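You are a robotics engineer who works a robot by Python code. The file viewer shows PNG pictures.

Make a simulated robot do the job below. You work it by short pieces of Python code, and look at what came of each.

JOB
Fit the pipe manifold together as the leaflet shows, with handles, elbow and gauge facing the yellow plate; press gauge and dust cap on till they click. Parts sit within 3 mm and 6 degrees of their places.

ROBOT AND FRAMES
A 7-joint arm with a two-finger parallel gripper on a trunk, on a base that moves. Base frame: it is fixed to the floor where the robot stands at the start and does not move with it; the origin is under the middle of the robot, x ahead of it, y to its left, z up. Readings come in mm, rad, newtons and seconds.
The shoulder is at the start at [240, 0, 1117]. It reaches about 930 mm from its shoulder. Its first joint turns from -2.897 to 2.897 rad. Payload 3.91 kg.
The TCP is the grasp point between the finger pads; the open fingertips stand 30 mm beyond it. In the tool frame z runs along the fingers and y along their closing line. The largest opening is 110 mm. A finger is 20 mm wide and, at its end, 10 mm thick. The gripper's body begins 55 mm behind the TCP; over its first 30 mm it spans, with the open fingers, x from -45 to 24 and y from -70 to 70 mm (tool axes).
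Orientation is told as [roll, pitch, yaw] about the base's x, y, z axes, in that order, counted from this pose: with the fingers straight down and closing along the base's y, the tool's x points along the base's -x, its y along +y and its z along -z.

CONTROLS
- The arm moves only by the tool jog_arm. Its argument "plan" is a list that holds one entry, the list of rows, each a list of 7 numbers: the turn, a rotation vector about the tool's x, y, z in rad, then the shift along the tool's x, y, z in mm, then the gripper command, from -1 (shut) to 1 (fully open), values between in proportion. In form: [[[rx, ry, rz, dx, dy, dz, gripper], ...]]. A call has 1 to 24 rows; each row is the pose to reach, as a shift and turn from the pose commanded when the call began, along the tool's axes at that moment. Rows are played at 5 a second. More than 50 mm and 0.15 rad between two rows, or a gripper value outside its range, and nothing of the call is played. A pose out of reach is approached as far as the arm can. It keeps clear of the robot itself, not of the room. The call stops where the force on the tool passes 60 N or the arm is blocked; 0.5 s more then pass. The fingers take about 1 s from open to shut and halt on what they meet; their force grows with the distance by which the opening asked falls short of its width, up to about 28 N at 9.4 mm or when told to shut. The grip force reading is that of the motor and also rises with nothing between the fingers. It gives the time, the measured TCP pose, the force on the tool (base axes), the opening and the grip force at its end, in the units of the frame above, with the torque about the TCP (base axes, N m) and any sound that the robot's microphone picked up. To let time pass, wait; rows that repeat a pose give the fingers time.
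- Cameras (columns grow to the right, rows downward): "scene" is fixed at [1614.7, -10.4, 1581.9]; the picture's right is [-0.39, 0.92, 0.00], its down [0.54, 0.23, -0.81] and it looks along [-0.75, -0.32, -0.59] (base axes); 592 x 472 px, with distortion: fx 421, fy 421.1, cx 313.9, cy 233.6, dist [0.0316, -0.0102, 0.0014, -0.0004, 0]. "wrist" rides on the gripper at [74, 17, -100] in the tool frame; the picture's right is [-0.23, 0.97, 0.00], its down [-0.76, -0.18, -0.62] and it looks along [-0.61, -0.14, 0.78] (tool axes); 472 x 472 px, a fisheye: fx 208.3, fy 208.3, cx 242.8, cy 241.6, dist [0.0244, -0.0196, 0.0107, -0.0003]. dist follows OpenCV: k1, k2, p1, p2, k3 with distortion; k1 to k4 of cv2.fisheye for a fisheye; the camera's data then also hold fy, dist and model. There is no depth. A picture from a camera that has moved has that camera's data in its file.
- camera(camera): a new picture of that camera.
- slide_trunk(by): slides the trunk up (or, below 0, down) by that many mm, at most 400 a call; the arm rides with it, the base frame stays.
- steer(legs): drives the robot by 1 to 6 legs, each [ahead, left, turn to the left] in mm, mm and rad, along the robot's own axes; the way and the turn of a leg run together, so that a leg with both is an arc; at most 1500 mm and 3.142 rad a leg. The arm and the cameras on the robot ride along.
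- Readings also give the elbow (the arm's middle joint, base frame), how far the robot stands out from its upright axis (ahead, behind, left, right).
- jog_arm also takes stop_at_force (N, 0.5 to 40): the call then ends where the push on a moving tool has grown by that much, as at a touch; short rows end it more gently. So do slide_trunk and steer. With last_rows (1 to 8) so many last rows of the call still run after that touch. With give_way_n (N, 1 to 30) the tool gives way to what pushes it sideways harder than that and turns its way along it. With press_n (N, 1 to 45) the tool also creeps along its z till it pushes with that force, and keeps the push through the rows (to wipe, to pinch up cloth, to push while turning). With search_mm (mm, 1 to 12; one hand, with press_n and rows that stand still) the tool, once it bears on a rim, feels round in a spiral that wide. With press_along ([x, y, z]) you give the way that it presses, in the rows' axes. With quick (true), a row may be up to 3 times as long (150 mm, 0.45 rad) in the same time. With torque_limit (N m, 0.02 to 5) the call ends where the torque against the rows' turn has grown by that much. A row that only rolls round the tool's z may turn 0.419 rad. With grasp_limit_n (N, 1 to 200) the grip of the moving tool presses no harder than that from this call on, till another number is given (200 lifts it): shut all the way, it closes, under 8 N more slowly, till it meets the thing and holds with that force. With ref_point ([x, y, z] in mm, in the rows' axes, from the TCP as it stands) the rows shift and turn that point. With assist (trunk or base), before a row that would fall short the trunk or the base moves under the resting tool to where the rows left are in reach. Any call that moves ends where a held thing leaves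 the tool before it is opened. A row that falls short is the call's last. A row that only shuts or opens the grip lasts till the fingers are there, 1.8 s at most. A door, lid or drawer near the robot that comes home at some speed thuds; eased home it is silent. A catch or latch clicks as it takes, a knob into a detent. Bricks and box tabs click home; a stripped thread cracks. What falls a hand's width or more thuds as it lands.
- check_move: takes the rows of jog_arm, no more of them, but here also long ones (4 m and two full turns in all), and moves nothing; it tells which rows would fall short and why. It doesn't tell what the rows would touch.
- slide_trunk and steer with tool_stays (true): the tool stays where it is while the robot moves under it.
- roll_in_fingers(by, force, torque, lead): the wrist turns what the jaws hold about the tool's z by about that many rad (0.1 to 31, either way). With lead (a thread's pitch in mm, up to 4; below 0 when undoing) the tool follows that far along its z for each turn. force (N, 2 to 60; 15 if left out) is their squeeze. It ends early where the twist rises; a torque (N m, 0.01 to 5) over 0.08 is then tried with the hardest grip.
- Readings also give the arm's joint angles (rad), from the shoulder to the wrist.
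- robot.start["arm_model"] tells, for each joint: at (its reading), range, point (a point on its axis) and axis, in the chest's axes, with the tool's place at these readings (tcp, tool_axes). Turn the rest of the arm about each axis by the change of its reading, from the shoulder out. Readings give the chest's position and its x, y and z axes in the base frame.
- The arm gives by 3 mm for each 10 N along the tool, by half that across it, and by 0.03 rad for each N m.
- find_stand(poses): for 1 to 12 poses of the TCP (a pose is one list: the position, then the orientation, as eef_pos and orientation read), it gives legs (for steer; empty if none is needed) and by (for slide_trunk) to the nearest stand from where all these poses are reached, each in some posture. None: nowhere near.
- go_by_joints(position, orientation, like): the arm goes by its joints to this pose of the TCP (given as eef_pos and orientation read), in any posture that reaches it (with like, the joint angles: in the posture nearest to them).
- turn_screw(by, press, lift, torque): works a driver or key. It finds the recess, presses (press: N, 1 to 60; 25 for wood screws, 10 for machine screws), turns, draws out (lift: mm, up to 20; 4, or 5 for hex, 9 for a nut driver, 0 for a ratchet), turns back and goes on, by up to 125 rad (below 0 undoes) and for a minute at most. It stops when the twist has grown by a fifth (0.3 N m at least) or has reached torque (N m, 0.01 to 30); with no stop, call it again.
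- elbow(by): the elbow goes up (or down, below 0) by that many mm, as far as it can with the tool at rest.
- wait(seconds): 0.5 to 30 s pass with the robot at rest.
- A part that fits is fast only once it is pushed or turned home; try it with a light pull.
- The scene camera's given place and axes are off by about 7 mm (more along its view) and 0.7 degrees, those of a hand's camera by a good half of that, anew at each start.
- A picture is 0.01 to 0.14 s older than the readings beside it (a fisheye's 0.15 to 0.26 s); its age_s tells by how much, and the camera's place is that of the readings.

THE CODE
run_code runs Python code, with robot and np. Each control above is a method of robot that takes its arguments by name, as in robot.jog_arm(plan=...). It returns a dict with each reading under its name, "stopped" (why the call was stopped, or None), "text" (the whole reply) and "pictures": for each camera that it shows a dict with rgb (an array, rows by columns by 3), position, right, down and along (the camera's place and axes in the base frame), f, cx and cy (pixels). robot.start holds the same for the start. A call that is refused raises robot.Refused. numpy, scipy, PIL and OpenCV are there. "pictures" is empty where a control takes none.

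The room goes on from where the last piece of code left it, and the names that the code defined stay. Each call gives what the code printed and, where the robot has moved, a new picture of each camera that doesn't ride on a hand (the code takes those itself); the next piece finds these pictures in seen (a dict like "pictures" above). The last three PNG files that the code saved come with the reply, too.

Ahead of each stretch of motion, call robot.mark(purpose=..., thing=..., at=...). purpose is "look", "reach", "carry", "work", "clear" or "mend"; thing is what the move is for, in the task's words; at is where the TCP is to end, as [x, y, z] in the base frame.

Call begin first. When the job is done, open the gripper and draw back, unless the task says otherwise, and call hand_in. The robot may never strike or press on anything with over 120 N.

Request:
begin()

```text
The code runs in /workdir/runs/start0.
time_s: 0.0
eef_pos: [286.4, -301.1, 1135.5]
orientation: [-0.001, 0.0, 0.001]
force: [0.1, 0.5, -0.3]
wrist_torque: [0.03, 0.01, 0.01]
width: 110.4
grasp_force: 0.1
joint angles: [0.117, 1.993, 1.044, 2.234, 0.915, 1.681, 0.639]
elbow: [555.4, -68.3, 1277.5]
trunk travel left (down, up): [-632.0, 51.0]
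robot x, y, heading: [-2.4, 1.6, -0.0]
stands out: [631.0, 340.0, 340.0, 372.0]
chest position: [139.8, 0.0, 1116.8]
chest axes: [[1.0, 0.0, 0.0], [0.0, 1.0, 0.0], [0.0, 0.0, 1.0]]
at 0 s; pictures: scene
```

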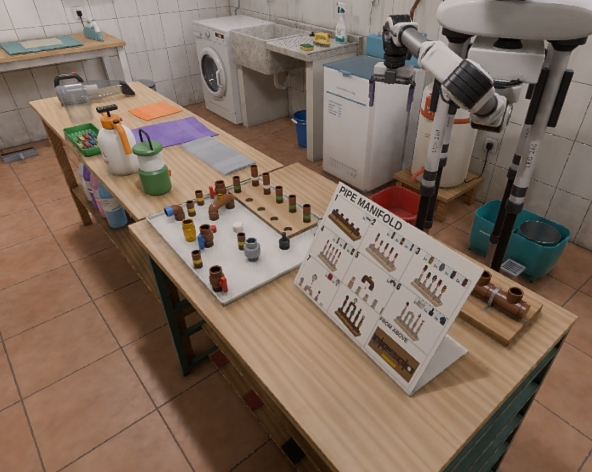

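```python
from PIL import Image
import cv2, json
print(robot.start.keys())
for k,v in robot.start.items():
    if k not in ('pictures',): print(k, v)
p=robot.start['pictures']['scene']
print({k:v for k,v in p.items() if k!='rgb'})
im=Image.fromarray(p['rgb'])
im.crop((280,170,500,410)).resize((1320,1440),Image.LANCZOS).save('leaf.png')
im.crop((140,150,340,310)).resize((1400,1120),Image.LANCZOS).save('tray.png')
w=robot.camera(camera='wrist')
pw=w['pictures']['wrist']
print({k:v for k,v in pw.items() if k!='rgb'})
Image.fromarray(pw['rgb']).resize((944,944),Image.LANCZOS).save('w.png')
```

```text
dict_keys(['stopped', 'text', 'time_s', 'eef_pos', 'orientation', 'force', 'wrist_torque', 'width', 'grasp_force', 'joint angles', 'elbow', 'trunk travel left (down, up)', 'robot x, y, heading', 'stands out', 'chest position', 'chest axes', 'pictures', 'arm_model'])
stopped None
text time_s: 0.0
eef_pos: [286.4, -301.1, 1135.5]
orientation: [-0.001, 0.0, 0.001]
force: [0.1, 0.5, -0.3]
wrist_torque: [0.03, 0.01, 0.01]
width: 110.4
grasp_force: 0.1
joint angles: [0.117, 1.993, 1.044, 2.234, 0.915, 1.681, 0.639]
elbow: [555.4, -68.3, 1277.5]
trunk travel left (down, up): [-632.0, 51.0]
robot x, y, heading: [-2.4, 1.6, -0.0]
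stands out: [631.0, 340.0, 340.0, 372.0]
chest position: [139.8, 0.0, 1116.8]
chest axes: [[1.0, 0.0, 0.0], [0.0, 1.0, 0.0], [0.0, 0.0, 1.0]]
time_s 0.0
eef_pos [286.4, -301.1, 1135.5]
orientation [-0.001, 0.0, 0.001]
force [0.1, 0.5, -0.3]
wrist_torque [0.03, 0.01, 0.01]
width 110.4
grasp_force 0.1
joint angles [0.117, 1.993, 1.044, 2.234, 0.915, 1.681, 0.639]
elbow [555.4, -68.3, 1277.5]
trunk travel left (down, up) [-632.0, 51.0]
robot x, y, heading [-2.4, 1.6, -0.0]
stands out [631.0, 340.0, 340.0, 372.0]
chest position [139.8, 0.0, 1116.8]
chest axes [[1.0, 0.0, 0.0], [0.0, 1.0, 0.0], [0.0, 0.0, 1.0]]
arm_model {'at': [0.11624, 1.99352, 1.04301, 2.23315, 0.91508, 1.68075, 0.63897], 'range': [[-2.86234, 2.86234], [-1.15192, 2.16421], [-2.56563, 2.56563], [0.03491, 2.56563], [-2.86234, 2.86234], [-2.00713, 2.00713], [-3.00197, 3.00197]], 'point': [[100.0, 0.0, 100.0], [100.0, 0.0, 0.0], [197.8, -11.4, 44.3], [415.3, -67.5, 163.9], [342.0, -156.8, 197.9], [146.7, -301.9, 224.8], [146.7, -301.9, 154.8]], 'axis': [[0.0, 0.0, -1.0], [-0.116, -0.9933, 0.0], [0.9058, -0.1058, 0.4102], [0.2936, -0.5413, -0.7879], [-0.7979, -0.5927, 0.1099], [0.5963, -0.8028, -0.0001], [-0.0002, 0.0, -1.0]], 'slides': [False, False, False, False, False, False, False], 'tcp': [146.6, -301.9, 19.8], 'tool_axes': [[-1.0, 0.0001, 0.0002], [0.0001, 1.0, 0.0], [-0.0002, 0.0, -1.0]]}
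{'position': array([1614.7,  -10.4, 1581.9]), 'right': array([-0.3925,  0.9198,  0.    ]), 'down': array([ 0.5392,  0.2301, -0.8101]), 'along': array([-0.7451, -0.318 , -0.5863]), 'f': 421.0, 'cx': 313.9, 'cy': 233.6, 'fy': 421.1, 'dist': array([ 0.0316, -0.0102,  0.0014, -0.0004,  0.    ]), 'model': 'radial', 'age_s': 0.047}
{'position': array([ 212.8, -284.4, 1236.9]), 'right': array([ 0.2264,  0.974 , -0.0014]), 'down': array([ 0.7623, -0.1763,  0.6228]), 'along': array([ 0.6064, -0.142 , -0.7825]), 'f': 208.3, 'cx': 242.8, 'cy': 241.6, 'fy': 208.3, 'dist': array([ 0.0244, -0.0196,  0.0107, -0.0003]), 'model': 'fisheye', 'age_s': 0.235}
at 0 s; pictures: leaf.png, tray.png, w.png
```

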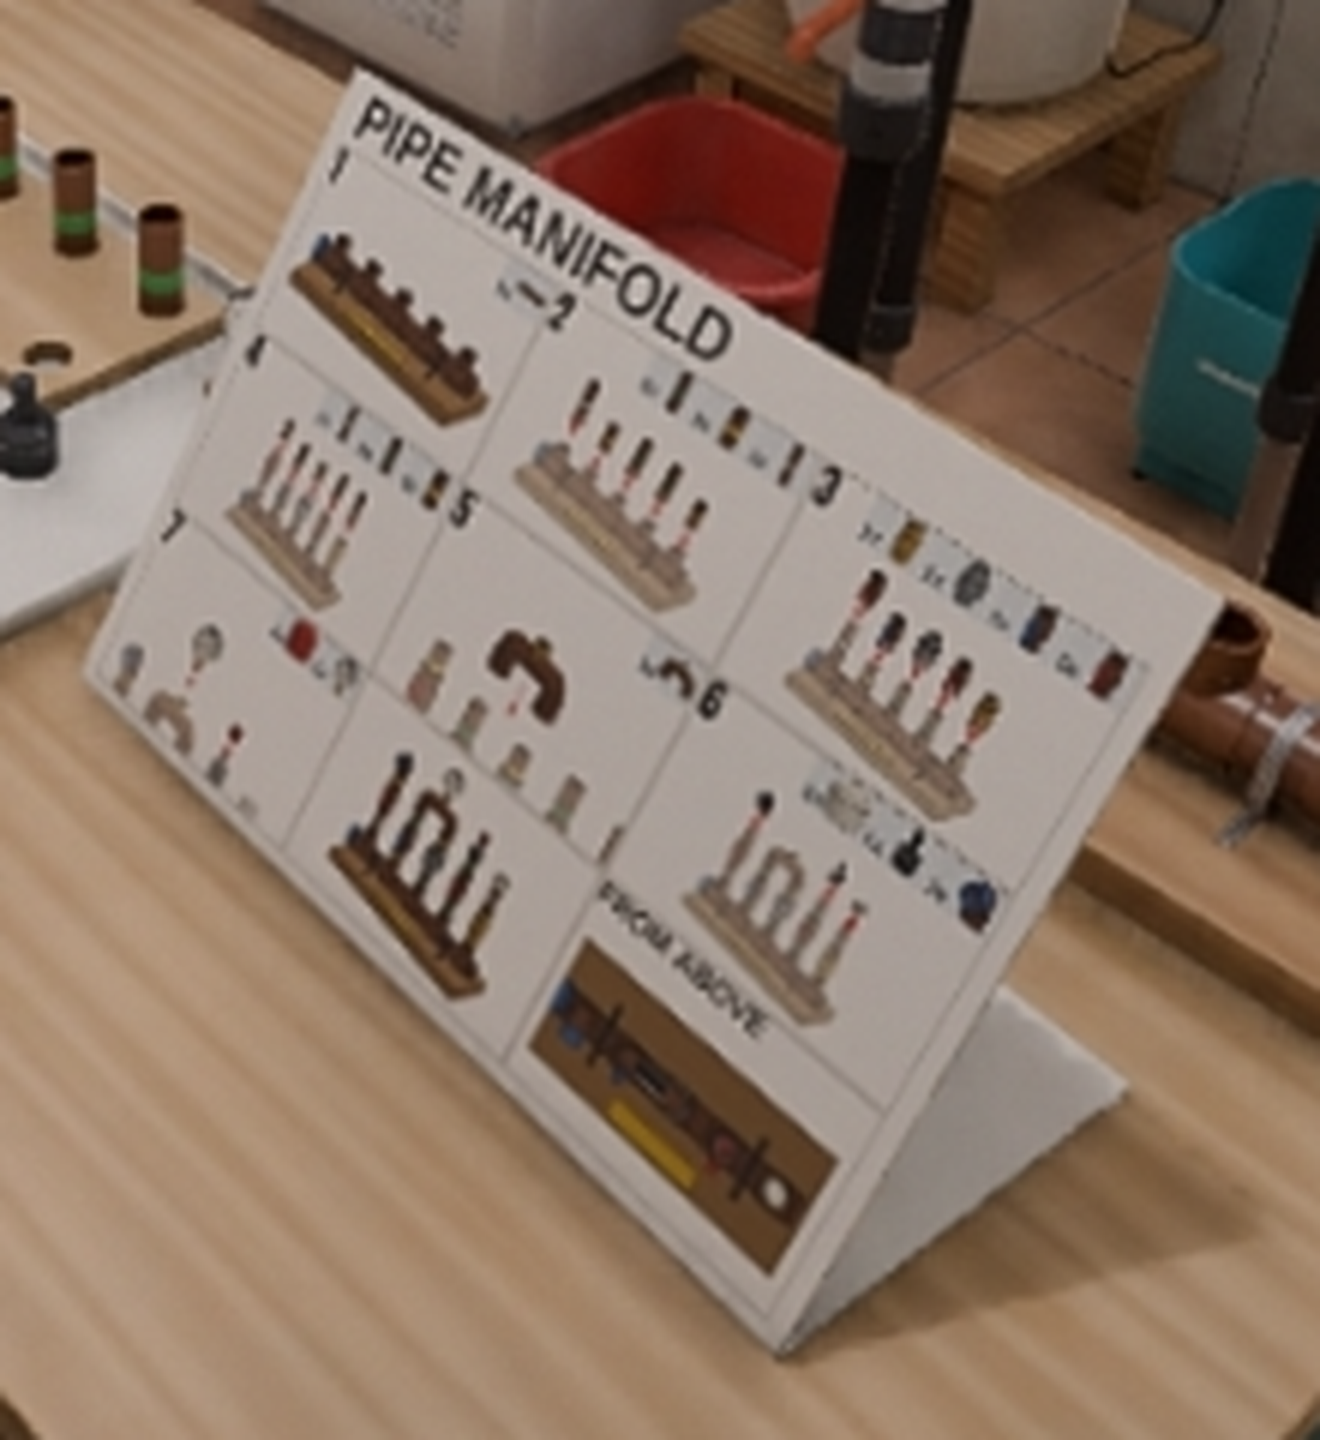

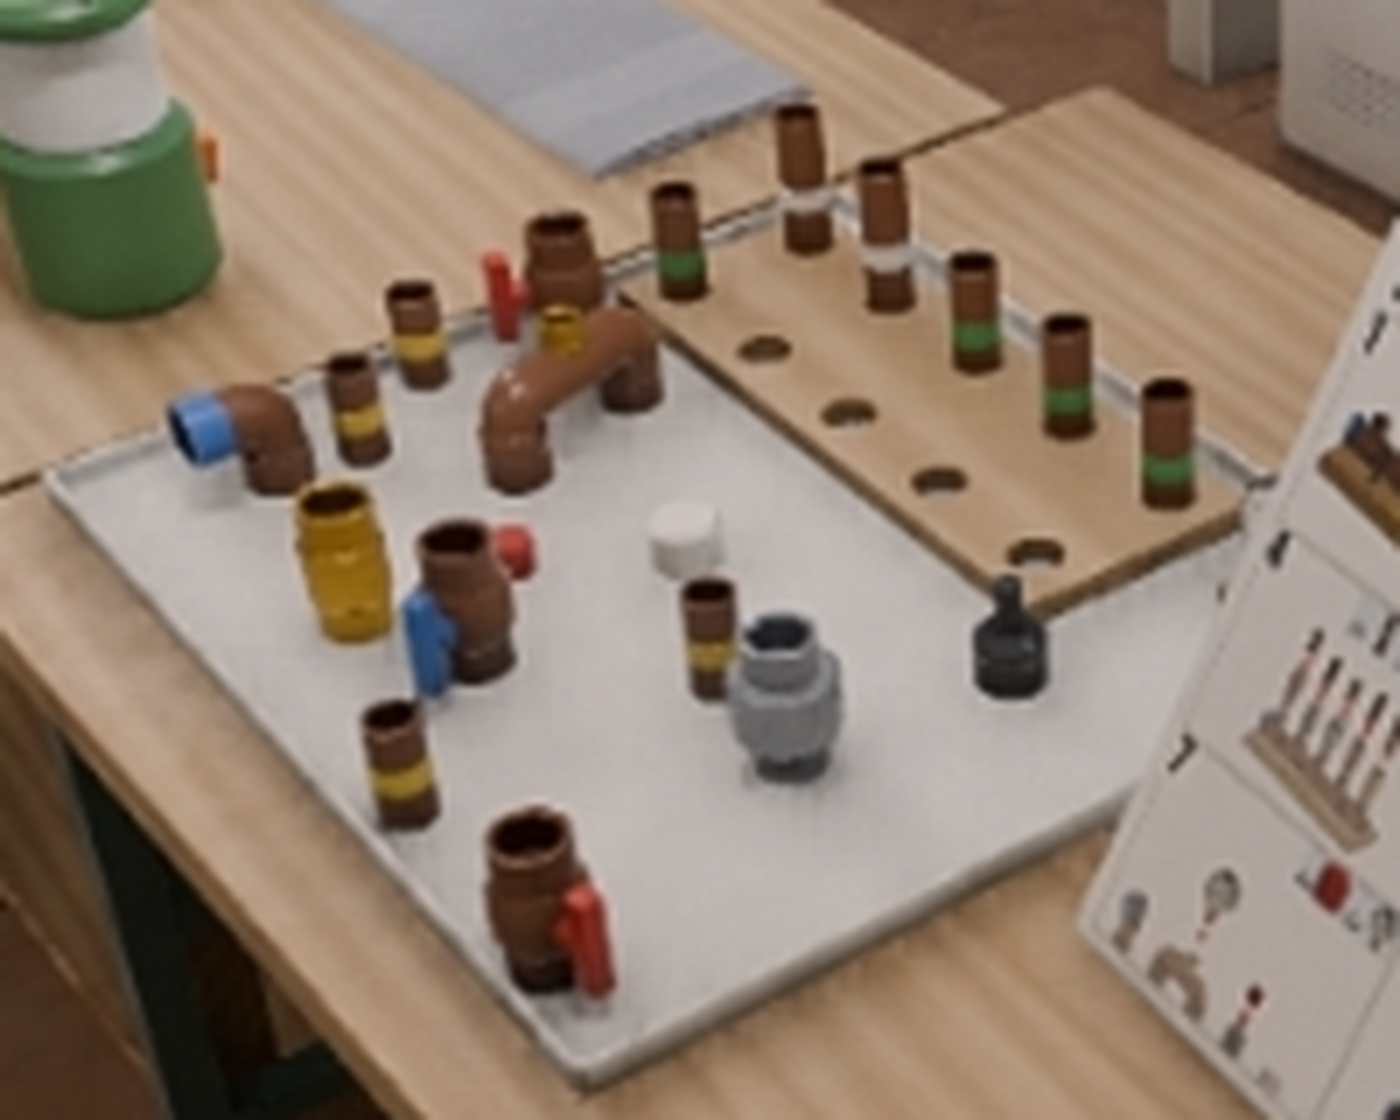

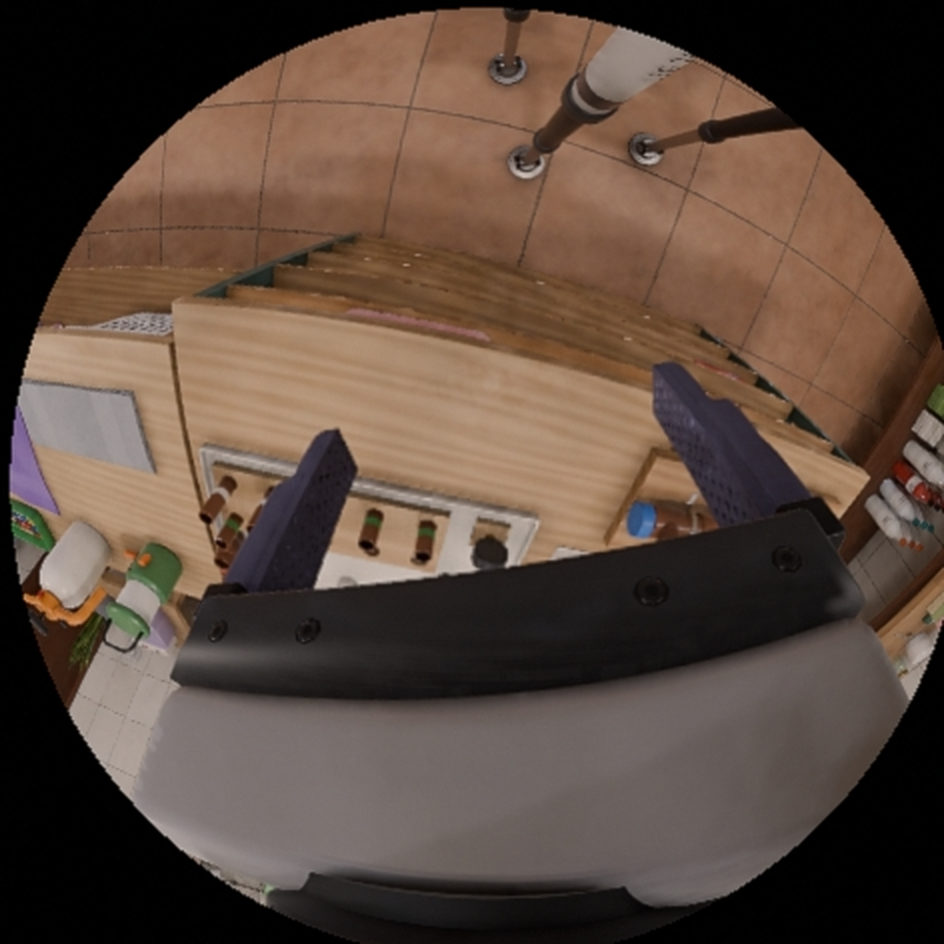

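```python
from scipy.spatial.transform import Rotation as Rot
def grab(cam,n=1):
    ims=[];p=None
    for i in range(n):
        p=robot.camera(camera=cam)['pictures'][cam]
        ims.append(p['rgb'].astype(np.float32))
    p=dict(p); p['avg']=np.mean(ims,0); p['rgb']=np.clip(p['avg']+.5,0,255).astype(np.uint8)
    return p
def camR(p):
    R=np.array([p['right'],p['down'],p['along']],float)
    U,_,Vt=np.linalg.svd(R); return U@Vt
def proj(p,X):
    X=np.atleast_2d(np.array(X,float)); c=(X-p['position'])@camR(p).T
    d=p['dist']
    if p['model']=='fisheye':
        r=np.hypot(c[:,0],c[:,1]); th=np.arctan2(r,c[:,2])
        td=th*(1+d[0]*th**2+d[1]*th**4+d[2]*th**6+d[3]*th**8)
        s=td/np.maximum(r,1e-9)
        return np.stack([p['cx']+p['f']*c[:,0]*s,p['cy']+p['fy']*c[:,1]*s],1)
    x=c[:,0]/c[:,2];y=c[:,1]/c[:,2];r2=x*x+y*y
    k=1+d[0]*r2+d[1]*r2**2+d[4]*r2**3
    xd=x*k+2*d[2]*x*y+d[3]*(r2+2*x*x); yd=y*k+d[2]*(r2+2*y*y)+2*d[3]*x*y
    return np.stack([p['cx']+p['f']*xd,p['cy']+p['fy']*yd],1)
def ray(p,uv):
    uv=np.atleast_2d(np.array(uv,float)); d=p['dist']
    x=(uv[:,0]-p['cx'])/p['f']; y=(uv[:,1]-p['cy'])/p['fy']
    if p['model']=='fisheye':
        td=np.hypot(x,y); th=td.copy()
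        for i in range(20):
            th=td/(1+d[0]*th**2+d[1]*th**4+d[2]*th**6+d[3]*th**8)
        s=np.sin(th)/np.maximum(td,1e-9)
        c=np.stack([x*s,y*s,np.cos(th)],1)
    else:
        x0,y0=x.copy(),y.copy()
        for i in range(20):
            r2=x*x+y*y;k=1+d[0]*r2+d[1]*r2**2+d[4]*r2**3
            x,y=(x0-(2*d[2]*x*y+d[3]*(r2+2*x*x)))/k,(y0-(d[2]*(r2+2*y*y)+2*d[3]*x*y))/k
        c=np.stack([x,y,np.ones_like(x)],1); c/=np.linalg.norm(c,axis=1)[:,None]
    return c@camR(p)
def onz(p,uv,z):
    r=ray(p,uv); t=(z-p['position'][2])/r[:,2]
    return p['position']+r*t[:,None]
def tri(obs):
    A=np.zeros((3,3));b=np.zeros(3)
    for p,uv in obs:
        r=ray(p,uv)[0];M=np.eye(3)-np.outer(r,r);A+=M;b+=M@p['position']
    X=np.linalg.solve(A,b)
    return X,[np.round(proj(p,X)[0]-uv,1) for p,uv in obs]
np.set_printoptions(precision=2,suppress=True,linewidth=160)
S0=grab('scene',16); W0=grab('wrist',8)
def crop(p,box,s,name,grid=0):
    im=Image.fromarray(p['rgb']).crop(box).resize((int((box[2]-box[0])*s),int((box[3]-box[1])*s)),Image.LANCZOS)
    a=np.array(im)
    if grid:
        for u in range((box[0]//grid+1)*grid,box[2],grid):
            x=int((u+.5-box[0])*s); cv2.line(a,(x,0),(x,10),(0,255,255),1); cv2.putText(a,str(u),(x-12,22),0,.4,(0,255,255),1)
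        for v in range((box[1]//grid+1)*grid,box[3],grid):
            y=int((v+.5-box[1])*s); cv2.line(a,(0,y),(10,y),(0,255,255),1); cv2.putText(a,str(v),(12,y+4),0,.4,(0,255,255),1)
    Image.fromarray(a).save(name)
# leaflet rectified
q=np.array([[357,68],[1225,598],[782,1355],[85,668]])/6+[280-.5,170-.5]
H=cv2.getPerspectiveTransform(np.float32([[0,0],[1500,0],[1500,1100],[0,1100]]),np.float32(q))
a=cv2.warpPerspective(S0['avg'],H,(1500,1100),flags=cv2.INTER_LANCZOS4|cv2.WARP_INVERSE_MAP)
a=a+1.0*(a-cv2.GaussianBlur(a,(0,0),9))
Image.fromarray(np.clip(a*1.3,0,255).astype(np.uint8)).save('leaf.png')
crop(S0,(0,0,592,472),2.5,'s.png',50)
crop(W0,(60,130,450,330),4,'w.png',20)
for nm,a,b in [('tablecorner -y',(1105/7+140,88/7+150),(174/2,300/2)),('tablecorner +y',(578,317),(868/2,472/2)),('traycorner',(830/7+140,190/7+150),(202/2,445/2))]:
    print(nm,tri([(S0,a),(W0,b)]))
```

```text
tablecorner -y (array([ 186.94, -685.41,  794.43]), [array([1.4, 1.5]), array([-2.8,  1.6])])
tablecorner +y (array([680.38, 307.57, 799.46]), [array([ 2.3, -1. ]), array([-1.4, -0.1])])
traycorner (array([ 387.83, -755.84,  809.05]), [array([1.7, 2.1]), array([-2.8,  1.9])])
at 0 s; pictures: leaf.png, s.png, w.png
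```

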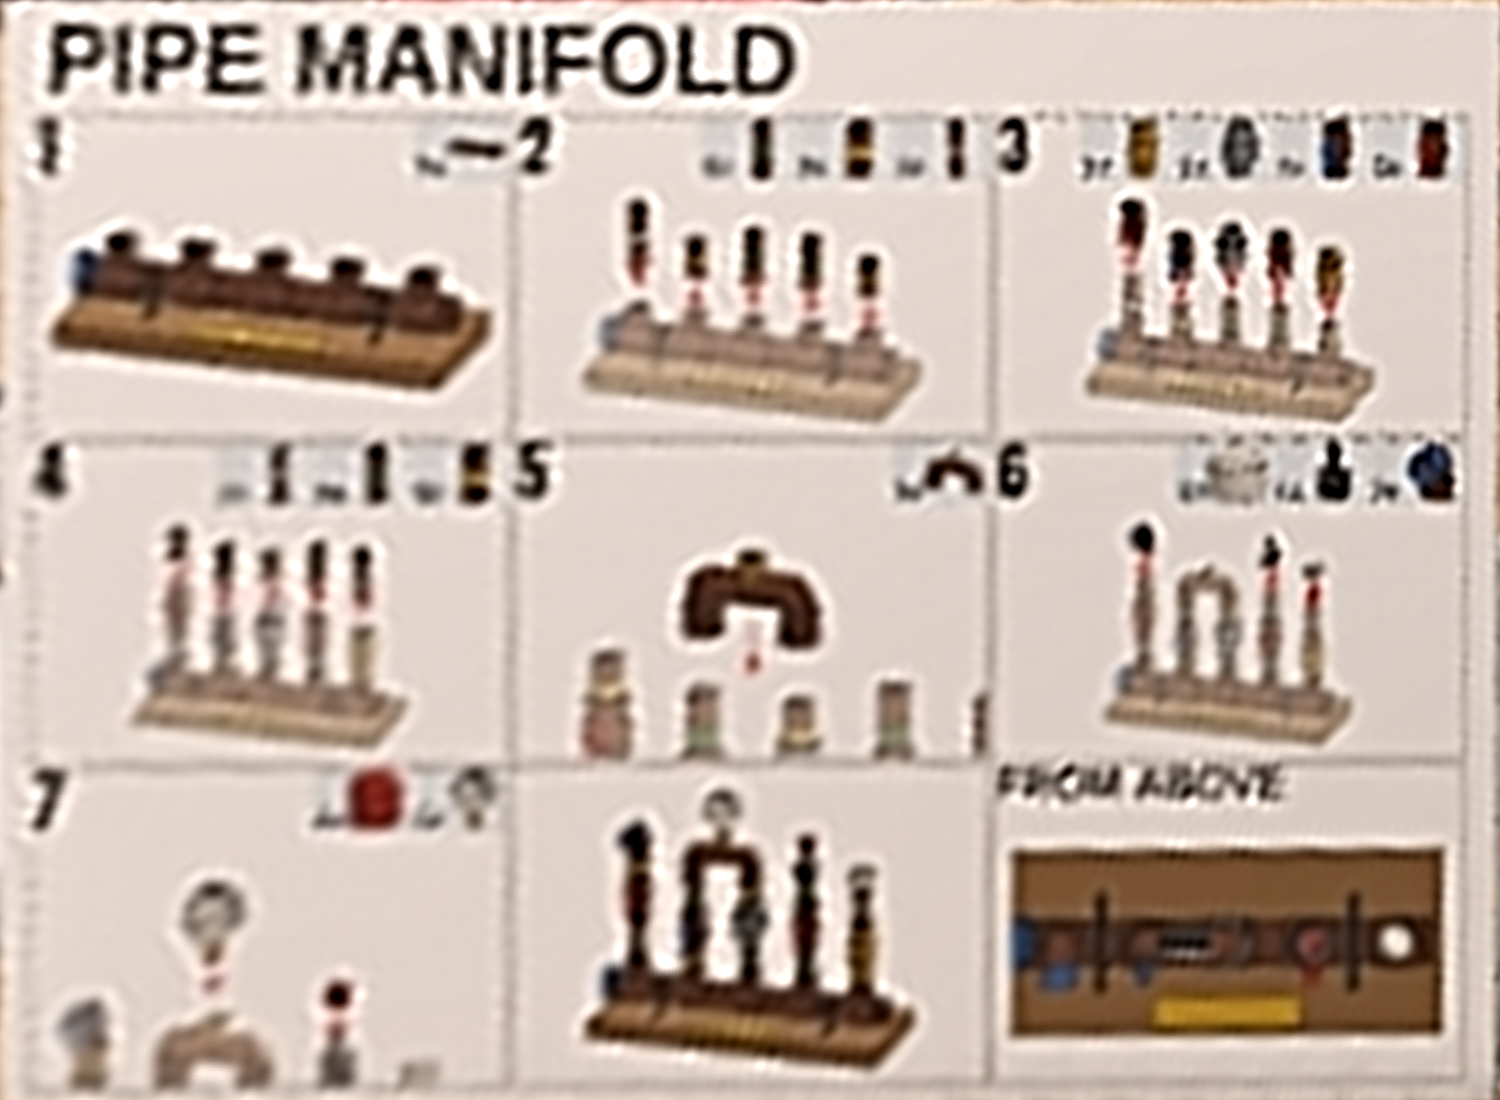

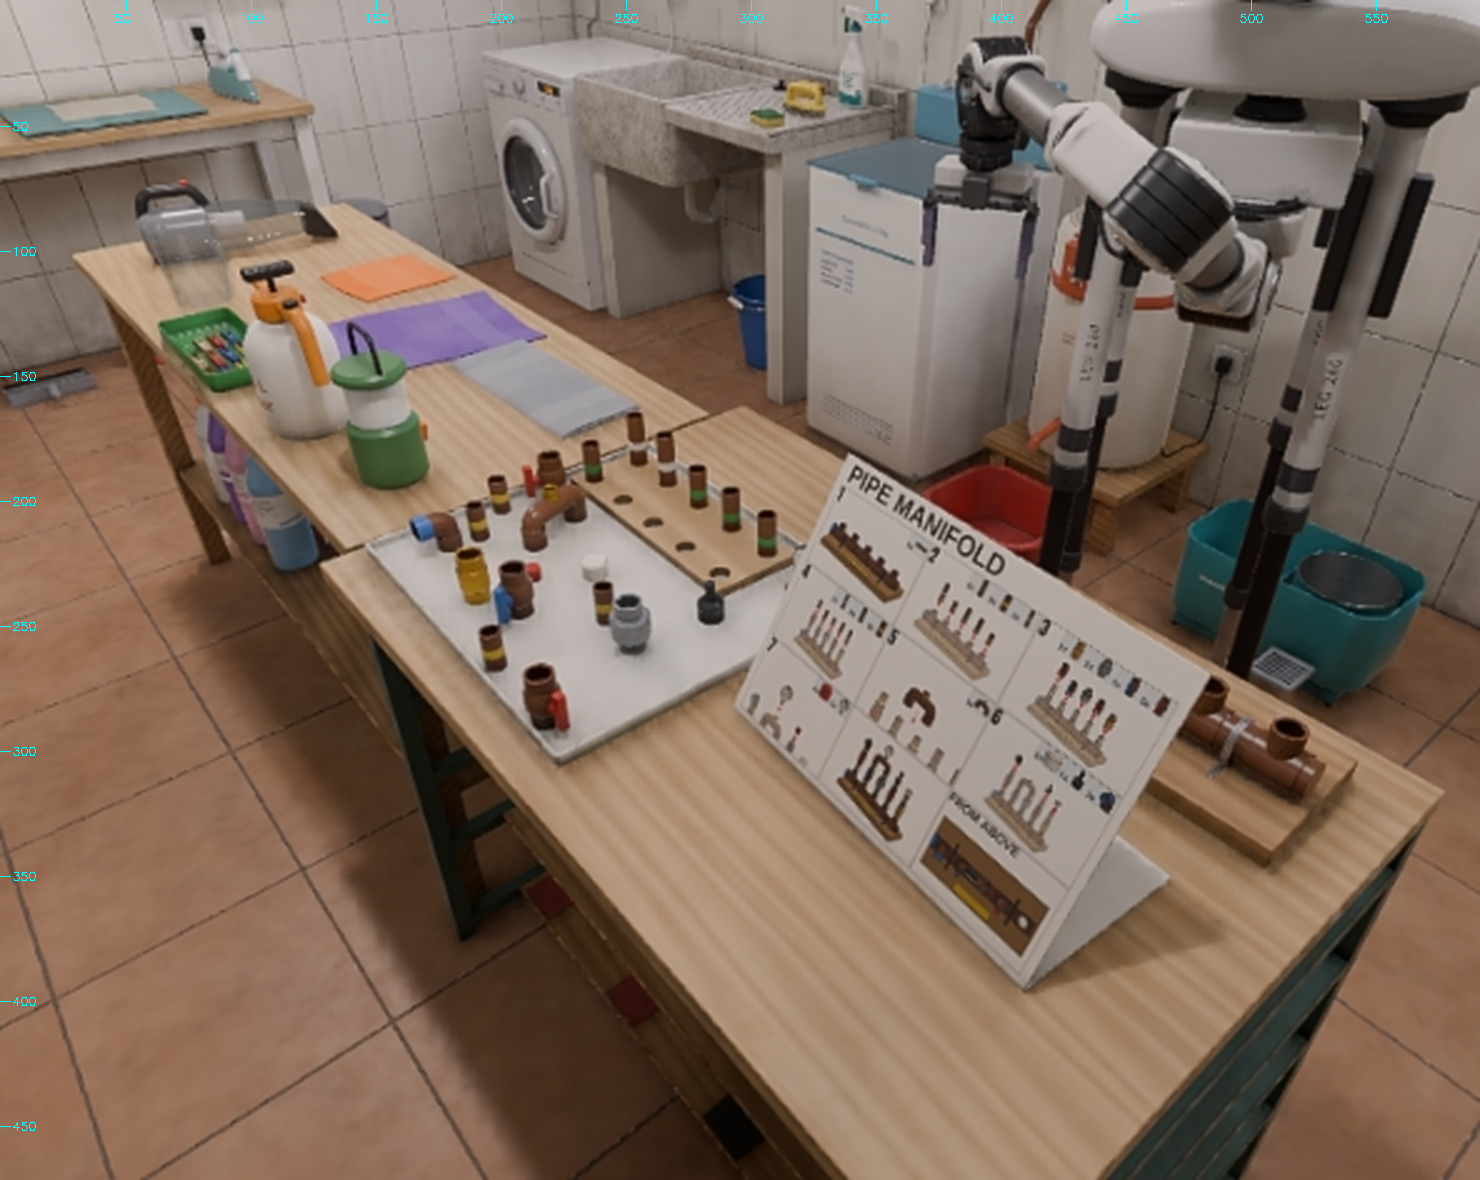

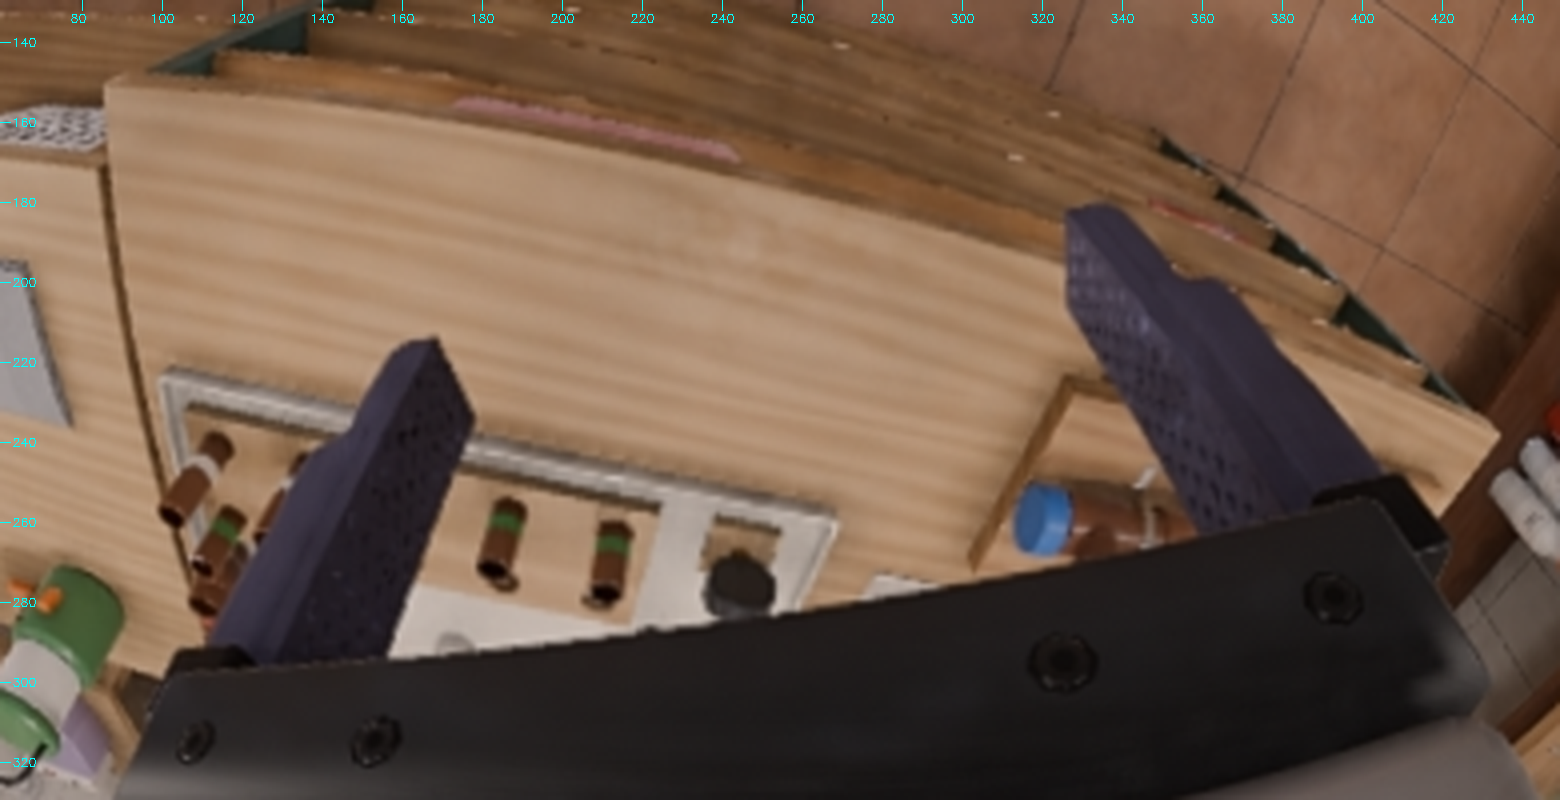

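```python
ZT=797
def t7(x,y): return (x/7+140-.5,y/7+150-.5)
def s25(x,y): return (x/2.5-.5,y/2.5-.5)
print('table',onz(S0,[s25(745,407),s25(1443,793),s25(325,565)],ZT))
print('tray',onz(S0,[t7(45,480),t7(590,1070),t7(835,190)],ZT+12))
print('board',onz(S0,[s25(1357,762),s25(1268,848)],ZT+18))
print('leaflet bottom',onz(S0,[s25(736,708),s25(1027,988),s25(1168,880)],ZT))
def vert(p,base,top,z):
    B=onz(p,base,z)[0]; r=ray(p,top)[0]
    t=np.dot(B[:2]-p['position'][:2],r[:2])/np.dot(r[:2],r[:2]); T=p['position']+t*r
    return B,T
P0={'w1':((808,240),(797,112)),'w2':((889,298),(881,168)),'g1':((684,286),(674,192)),'g2':((977,358),(974,262)),'g3':((1068,423),(1066,324)),'g4':((1168,493),(1167,390)),
'y1':((425,375),(411,292)),'y2':((364,450),(351,364)),'y3':((713,685),(708,591)),'y4':((409,810),(392,716)),
'rv1':((570,320),(556,226)),'rv2':((545,968),(530,832)),'bv':((478,660),(455,538)),'brass':((355,620),(334,498)),'union':((793,757),(778,634)),
'nip':((1010,677),(1007,585)),'cap':((687,560),(685,522)),'dust':((514,568),(512,540)),'elbow':((280,474),(265,400)),'Ua':((519,472),(512,390)),'Ub':((632,393),(625,315))}
for k,(b,t) in P0.items():
    B,T=vert(S0,t7(*b),t7(*t),ZT+(15 if k[0] in 'wg' else 3))
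    print(k,B,T, 'h',round(T[2]-B[2]))
print('sock5',onz(S0,[s25(1290,726),s25(1212,684)],ZT+75))
print('bluecap',onz(W0,[(60+1040/4,130+520/4)],ZT+40))
print('gauge',onz(W0,[(60+740/4,130+590/4)],ZT+50),onz(W0,[(60+740/4,130+540/4)],ZT+15))
# leaflet top: assume parallel to its bottom edge
for z in (1000,1030,1060,1090): print(z,onz(S0,[s25(848,455),s25(1212,675)],z))
```

```text
table [[  179.78  -696.71   797.  ]
 [  683.51   300.39   797.  ]
 [  810.38 -1004.79   797.  ]]
tray [[ 768.39 -971.11  809.  ]
 [ 997.32 -523.61  809.  ]
 [ 371.79 -771.35  809.  ]]
board [[692.47 218.21 815.  ]
 [844.3  142.53 815.  ]]
leaflet bottom [[ 849.37 -396.52  797.  ]
 [1061.86  -29.11  797.  ]
 [ 901.91   64.73  797.  ]]
w1 [ 431.26 -754.27  812.  ] [ 430.97 -753.81  887.17] h 75
w2 [ 468.2  -685.67  812.  ] [ 467.7  -684.83  886.89] h 75
g1 [ 499.12 -789.13  812.  ] [ 498.66 -788.47  866.72] h 55
g2 [ 503.24 -617.12  812.  ] [ 502.66 -616.07  866.72] h 55
g3 [ 539.63 -549.45  812.  ] [ 539.29 -548.78  867.4 ] h 55
g4 [ 575.86 -480.51  812.  ] [ 575.8  -480.38  868.55] h 57
y1 [ 609.25 -873.5   800.  ] [ 608.79 -872.97  847.77] h 48
y2 [ 678.   -859.74  800.  ] [ 676.64 -858.24  848.15] h 48
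y3 [ 772.42 -608.64  800.  ] [ 770.77 -606.3   849.77] h 50
y4 [ 893.02 -679.33  800.  ] [ 892.34 -678.6   848.69] h 49
rv1 [ 534.97 -836.85  800.  ] [ 534.92 -836.77  855.03] h 55
rv2 [ 950.59 -575.5   800.  ] [ 948.41 -572.92  867.52] h 68
bv [ 797.07 -712.24  800.  ] [ 797.17 -712.36  865.03] h 65
brass [ 793.7  -779.44  800.  ] [ 792.29 -777.92  865.04] h 65
union [ 801.9  -552.18  800.  ] [ 802.25 -552.72  864.41] h 64
nip [ 717.07 -493.04  800.  ] [ 716.7  -492.35  849.23] h 49
cap [ 696.25 -668.28  800.  ] [ 695.49 -667.22  820.95] h 21
dust [ 732.53 -737.37  800.  ] [ 731.75 -736.43  815.34] h 15
elbow [ 710.91 -883.67  800.  ] [ 710.4  -883.14  841.45] h 41
Ua [ 664.94 -780.3   800.  ] [ 663.03 -777.93  845.6 ] h 46
Ub [ 583.09 -769.15  800.  ] [ 582.02 -767.69  844.64] h 45
sock5 [[734.05 143.05 872.  ]
 [699.56  68.9  872.  ]]
bluecap [[ 634.48 -163.17  837.  ]]
gauge [[ 641.61 -378.28  847.  ]] [[ 627.28 -374.84  812.  ]]
1000 [[ 615.1  -360.31 1000.  ]
 [ 852.6    53.56 1000.  ]]
1030 [[ 666.63 -342.27 1030.  ]
 [ 891.89   50.27 1030.  ]]
1060 [[ 718.17 -324.23 1060.  ]
 [ 931.18   46.97 1060.  ]]
1090 [[ 769.7  -306.19 1090.  ]
 [ 970.47   43.67 1090.  ]]
at 0 s; pictures: none, as the robot has not moved
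```

```python
print('feet',onz(W0,np.array([(507,68),(526,161),(646,150)])/2-.25,10))
print('table legs/shelf floor',onz(W0,np.array([(360,235),(700,326)])/2-.25,0))
U=np.array([0.451,0.8925,0]);U/=np.linalg.norm(U);N=np.array([U[1],-U[0],0]);Z=np.array([0,0,1.])
YAW0=np.arctan2(N[1],N[0]);print(YAW0)
def tb(u,n,z): return U*u+N*n+Z*z
def un(X): X=np.array(X); return np.stack([X@U,X@N,X[...,2]],-1)
print(un(onz(W0,np.array([(360,235),(700,326)])/2-.25,0)))
for k,(b,t) in P0.items():
    B,T=vert(S0,t7(*b),t7(*t),ZT+(15 if k[0] in 'wg' else 3)); print(k,un(T))
poses=[list(tb(459,592,900))+[0,0,YAW0],list(tb(459,592,1030))+[0,0,YAW0],list(tb(131,592,1060))+[0,0,YAW0]]
far=[list(tb(-469,1033,830))+[0,0,YAW0],list(tb(-204,1104,840))+[0,0,YAW0],list(tb(-85,1108,850))+[0,0,YAW0]]
for ps in (poses,far,poses+far,far[2:]):
    try: r=robot.find_stand(poses=ps); print(r['text'])
    except Exception as e: print(e)
crop(S0,(360,0,592,300),4.5,'s.png',20)
crop(W0,(180,0,420,180),5,'w.png',20)
```

```text
feet [[-160.47 -143.97   10.  ]
 [ 120.33 -155.82   10.  ]
 [ 125.7   183.21   10.  ]]
table legs/shelf floor [[ 206.76 -654.17    0.  ]
 [ 691.4   314.19    0.  ]]
-0.4678962417551936
[[-490.61  479.58    0.  ]
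 [ 592.25  475.39    0.  ]]
w1 [-478.42  724.63  887.17]
w2 [-400.29  726.3   886.89]
g1 [-478.83  800.67  866.72]
g2 [-323.14  726.49  866.72]
g3 [-246.57  728.83  867.4 ]
g4 [-169.06  730.57  868.55]
y1 [-504.57  937.08  847.77]
y2 [-460.82  990.99  848.15]
y3 [-193.51  961.37  849.77]
y4 [-203.21 1102.49  848.69]
rv1 [-505.58  854.82  855.03]
rv2 [ -83.6  1104.87  867.52]
bv [-276.27 1032.77  865.03]
brass [-336.98 1057.99  865.04]
union [-131.49  965.31  864.41]
nip [-116.19  861.72  849.23]
cap [-281.83  921.66  820.95]
dust [-327.25  985.23  815.34]
elbow [-467.82 1032.35  841.45]
Ua [-395.28  942.62  845.6 ]
Ub [-422.69  865.7   844.64]
legs: []
by: 0.0
legs: [[1125.0, -1125.0, 0.0], [0.0, 0.0, 1.047]]
by: -100.0
legs: None
by: None
legs: None
by: None
at 0 s; pictures: scene, s.png, w.png
```

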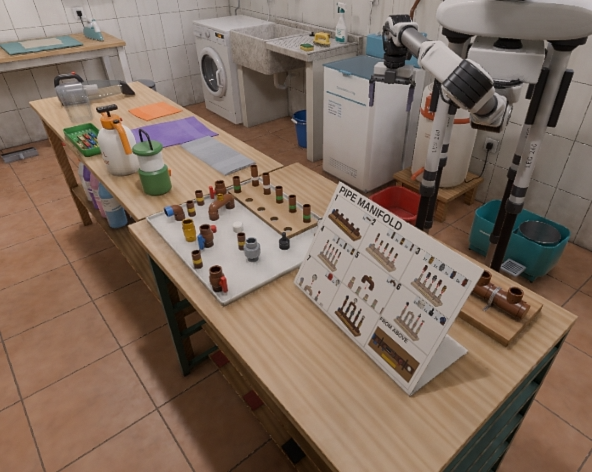

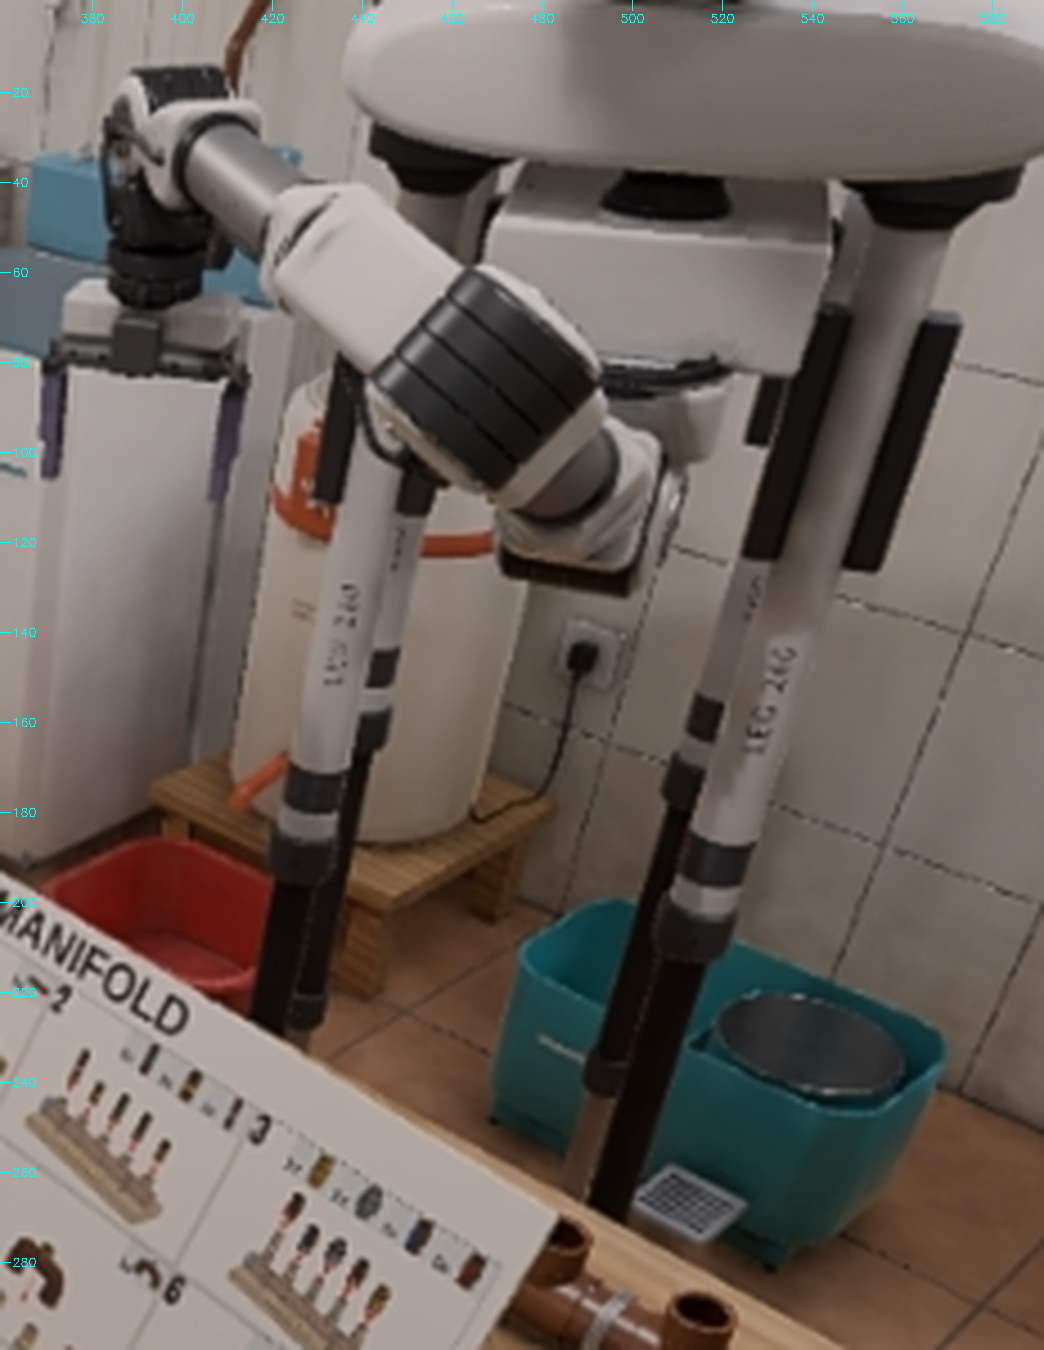

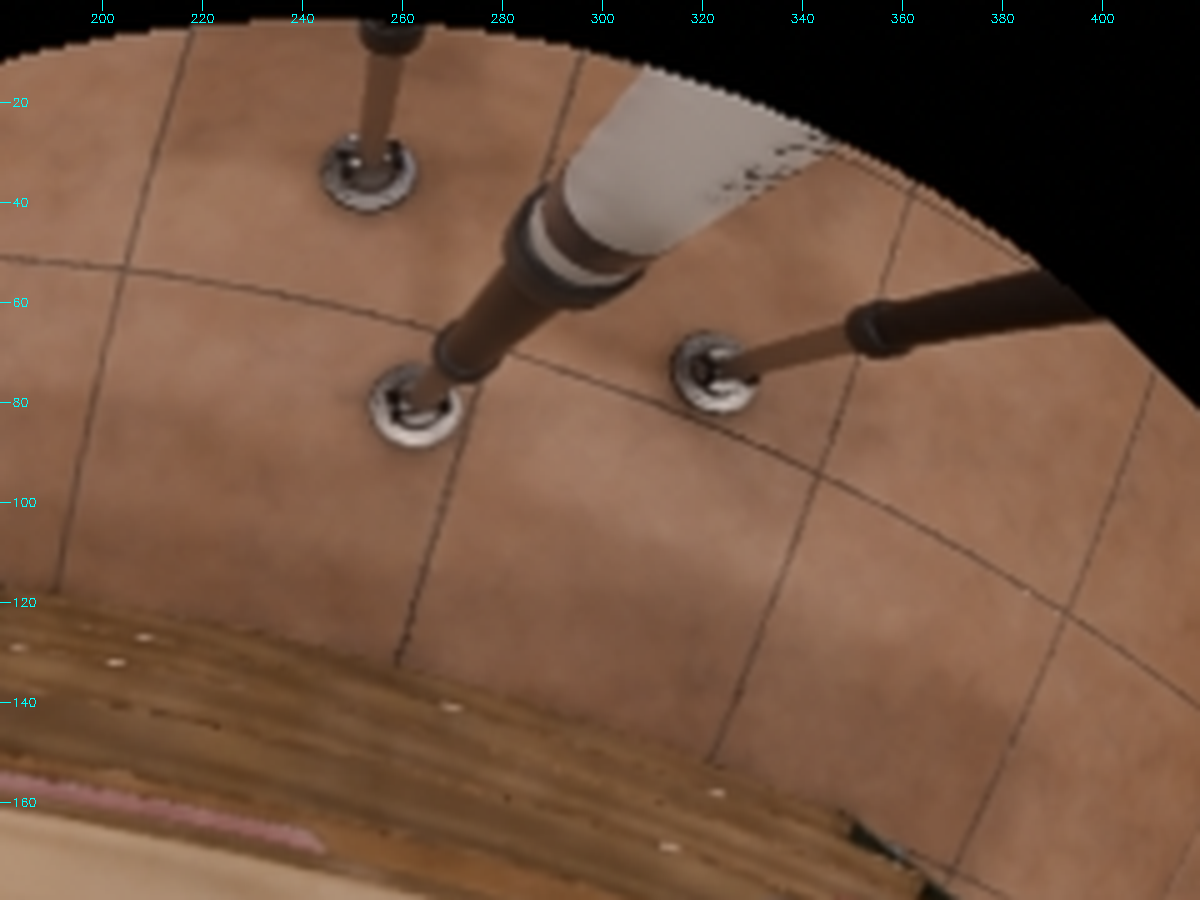

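```python
for uv in [(436,14),(592,18),(515,38),(515,0)]:
    r=ray(S0,uv)[0]
    t=-np.dot(S0['position'][:2],r[:2])/np.dot(r[:2],r[:2]); print(uv,S0['position']+t*r)
def standof(r):
    x,y,h=0,0,0
    for a,l,t in r['legs']:
        x+=a*np.cos(h)-l*np.sin(h); y+=a*np.sin(h)+l*np.cos(h); h+=t
    return un([x,y,0])[:2],round(h-YAW0,2)
for u in (-200,-400):
  for n in (800,900,950,1000,1030,1060,1080,1100,1130):
    r=robot.find_stand(poses=[list(tb(u,n,840))+[0,0,YAW0]])
    print(u,n,r['legs'],r['by'],standof(r) if r['legs'] is not None else None)
```

```text
(436, 14) [  37.81 -249.44 1350.58]
(592, 18) [  25.23  195.14 1361.18]
(515, 38) [   0.05    4.87 1289.82]
(515, 0) [   0.19  -23.45 1395.56]
-200 800 [[75.0, -75.0, 0.0]] 0.0 (array([-33.11, 100.76]), np.float64(0.47))
-200 900 [[0.0, -225.0, 0.0], [0.0, 0.0, -0.262]] 0.0 (array([-200.82,  101.48]), np.float64(0.21))
-200 950 [[0.0, -225.0, 0.0], [0.0, 0.0, -0.262]] 0.0 (array([-200.82,  101.48]), np.float64(0.21))
-200 1000 [[0.0, -225.0, 0.0], [0.0, 0.0, -0.262]] 0.0 (array([-200.82,  101.48]), np.float64(0.21))
-200 1030 None None None
-200 1060 None None None
-200 1080 None None None
-200 1100 None None None
-200 1130 None None None
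-400 800 [[0.0, -225.0, 0.0]] 0.0 (array([-200.82,  101.48]), np.float64(0.47))
-400 900 [[-75.0, -375.0, 0.0], [0.0, 0.0, -0.262]] 0.0 (array([-368.52,  102.19]), np.float64(0.21))
-400 950 [[-75.0, -375.0, 0.0], [0.0, 0.0, -0.262]] 0.0 (array([-368.52,  102.19]), np.float64(0.21))
-400 1000 [[-75.0, -375.0, 0.0], [0.0, 0.0, -0.262]] 0.0 (array([-368.52,  102.19]), np.float64(0.21))
-400 1030 None None None
-400 1060 None None None
-400 1080 None None None
-400 1100 None None None
-400 1130 None None None
at 0 s; pictures: scene
```

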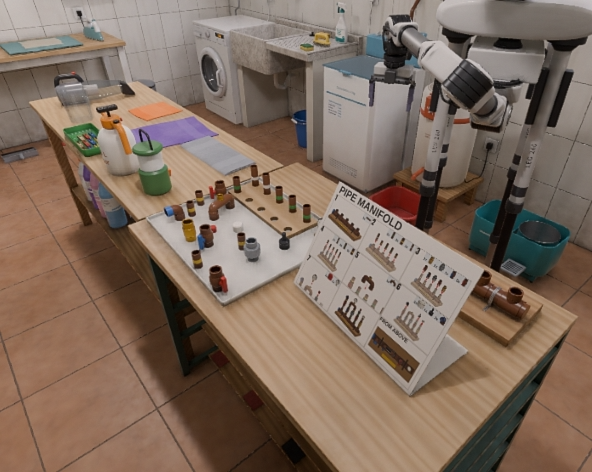

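```python
ST=robot.start
def arcleg(dx,dy,th):
    V=np.array([[np.sin(th)/th,-(1-np.cos(th))/th],[(1-np.cos(th))/th,np.sin(th)/th]])
    a,l=np.linalg.solve(V,[dx,dy]); return [float(a),float(l),float(th)]
tg=tb(-150,20,0)
robot.mark(purpose='reach',thing='stand at the table for the first pipe',at=[float(v) for v in tb(-451,396,1135)])
r=robot.steer(legs=[arcleg(tg[0]+2.4,tg[1]-1.6,YAW0)])
print(r['text']); print(un(list(r['robot x, y, heading'][:2])+[0]))
W1=grab('wrist',4)
r=robot.steer(legs=[[90,0,0]])
print(r['text']); print(un(list(r['robot x, y, heading'][:2])+[0]))
W2=grab('wrist',4)
crop(W2,(0,0,472,472),2.5,'w.png',50)
```

```text
time_s: 2.1
eef_pos: [68.7, -544.7, 1136.2]
orientation: [0.0, -0.001, -0.476]
force: [-0.4, 0.4, 0.2]
wrist_torque: [0.03, -0.01, 0.05]
width: 110.4
grasp_force: 0.1
joint angles: [0.117, 1.993, 1.044, 2.234, 0.915, 1.681, 0.639]
elbow: [414.6, -461.0, 1277.2]
trunk travel left (down, up): [-632.0, 51.0]
robot x, y, heading: [-48.0, -147.5, -0.48]
stands out: [631.0, 340.0, 340.0, 372.0]
chest position: [77.9, -207.5, 1116.8]
chest axes: [[0.8888, -0.4582, 0.0], [0.4582, 0.8888, 0.0004], [-0.0002, -0.0003, 1.0]]
[-153.3    23.68    0.  ]
time_s: 3.5
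eef_pos: [147.0, -585.2, 1136.0]
orientation: [0.0, -0.001, -0.476]
force: [-0.1, 0.5, -0.8]
wrist_torque: [-0.01, 0.0, 0.0]
width: 110.4
grasp_force: 0.0
joint angles: [0.117, 1.993, 1.044, 2.234, 0.915, 1.681, 0.639]
elbow: [494.4, -501.0, 1280.6]
trunk travel left (down, up): [-632.0, 51.0]
robot x, y, heading: [30.5, -187.0, -0.476]
stands out: [631.0, 340.0, 340.0, 372.0]
chest position: [154.7, -247.7, 1116.8]
chest axes: [[0.8888, -0.4582, -0.0006], [0.4582, 0.8888, 0.0], [0.0005, -0.0003, 1.0]]
[-153.15  111.56    0.  ]
at 4 s; pictures: scene, w.png
```

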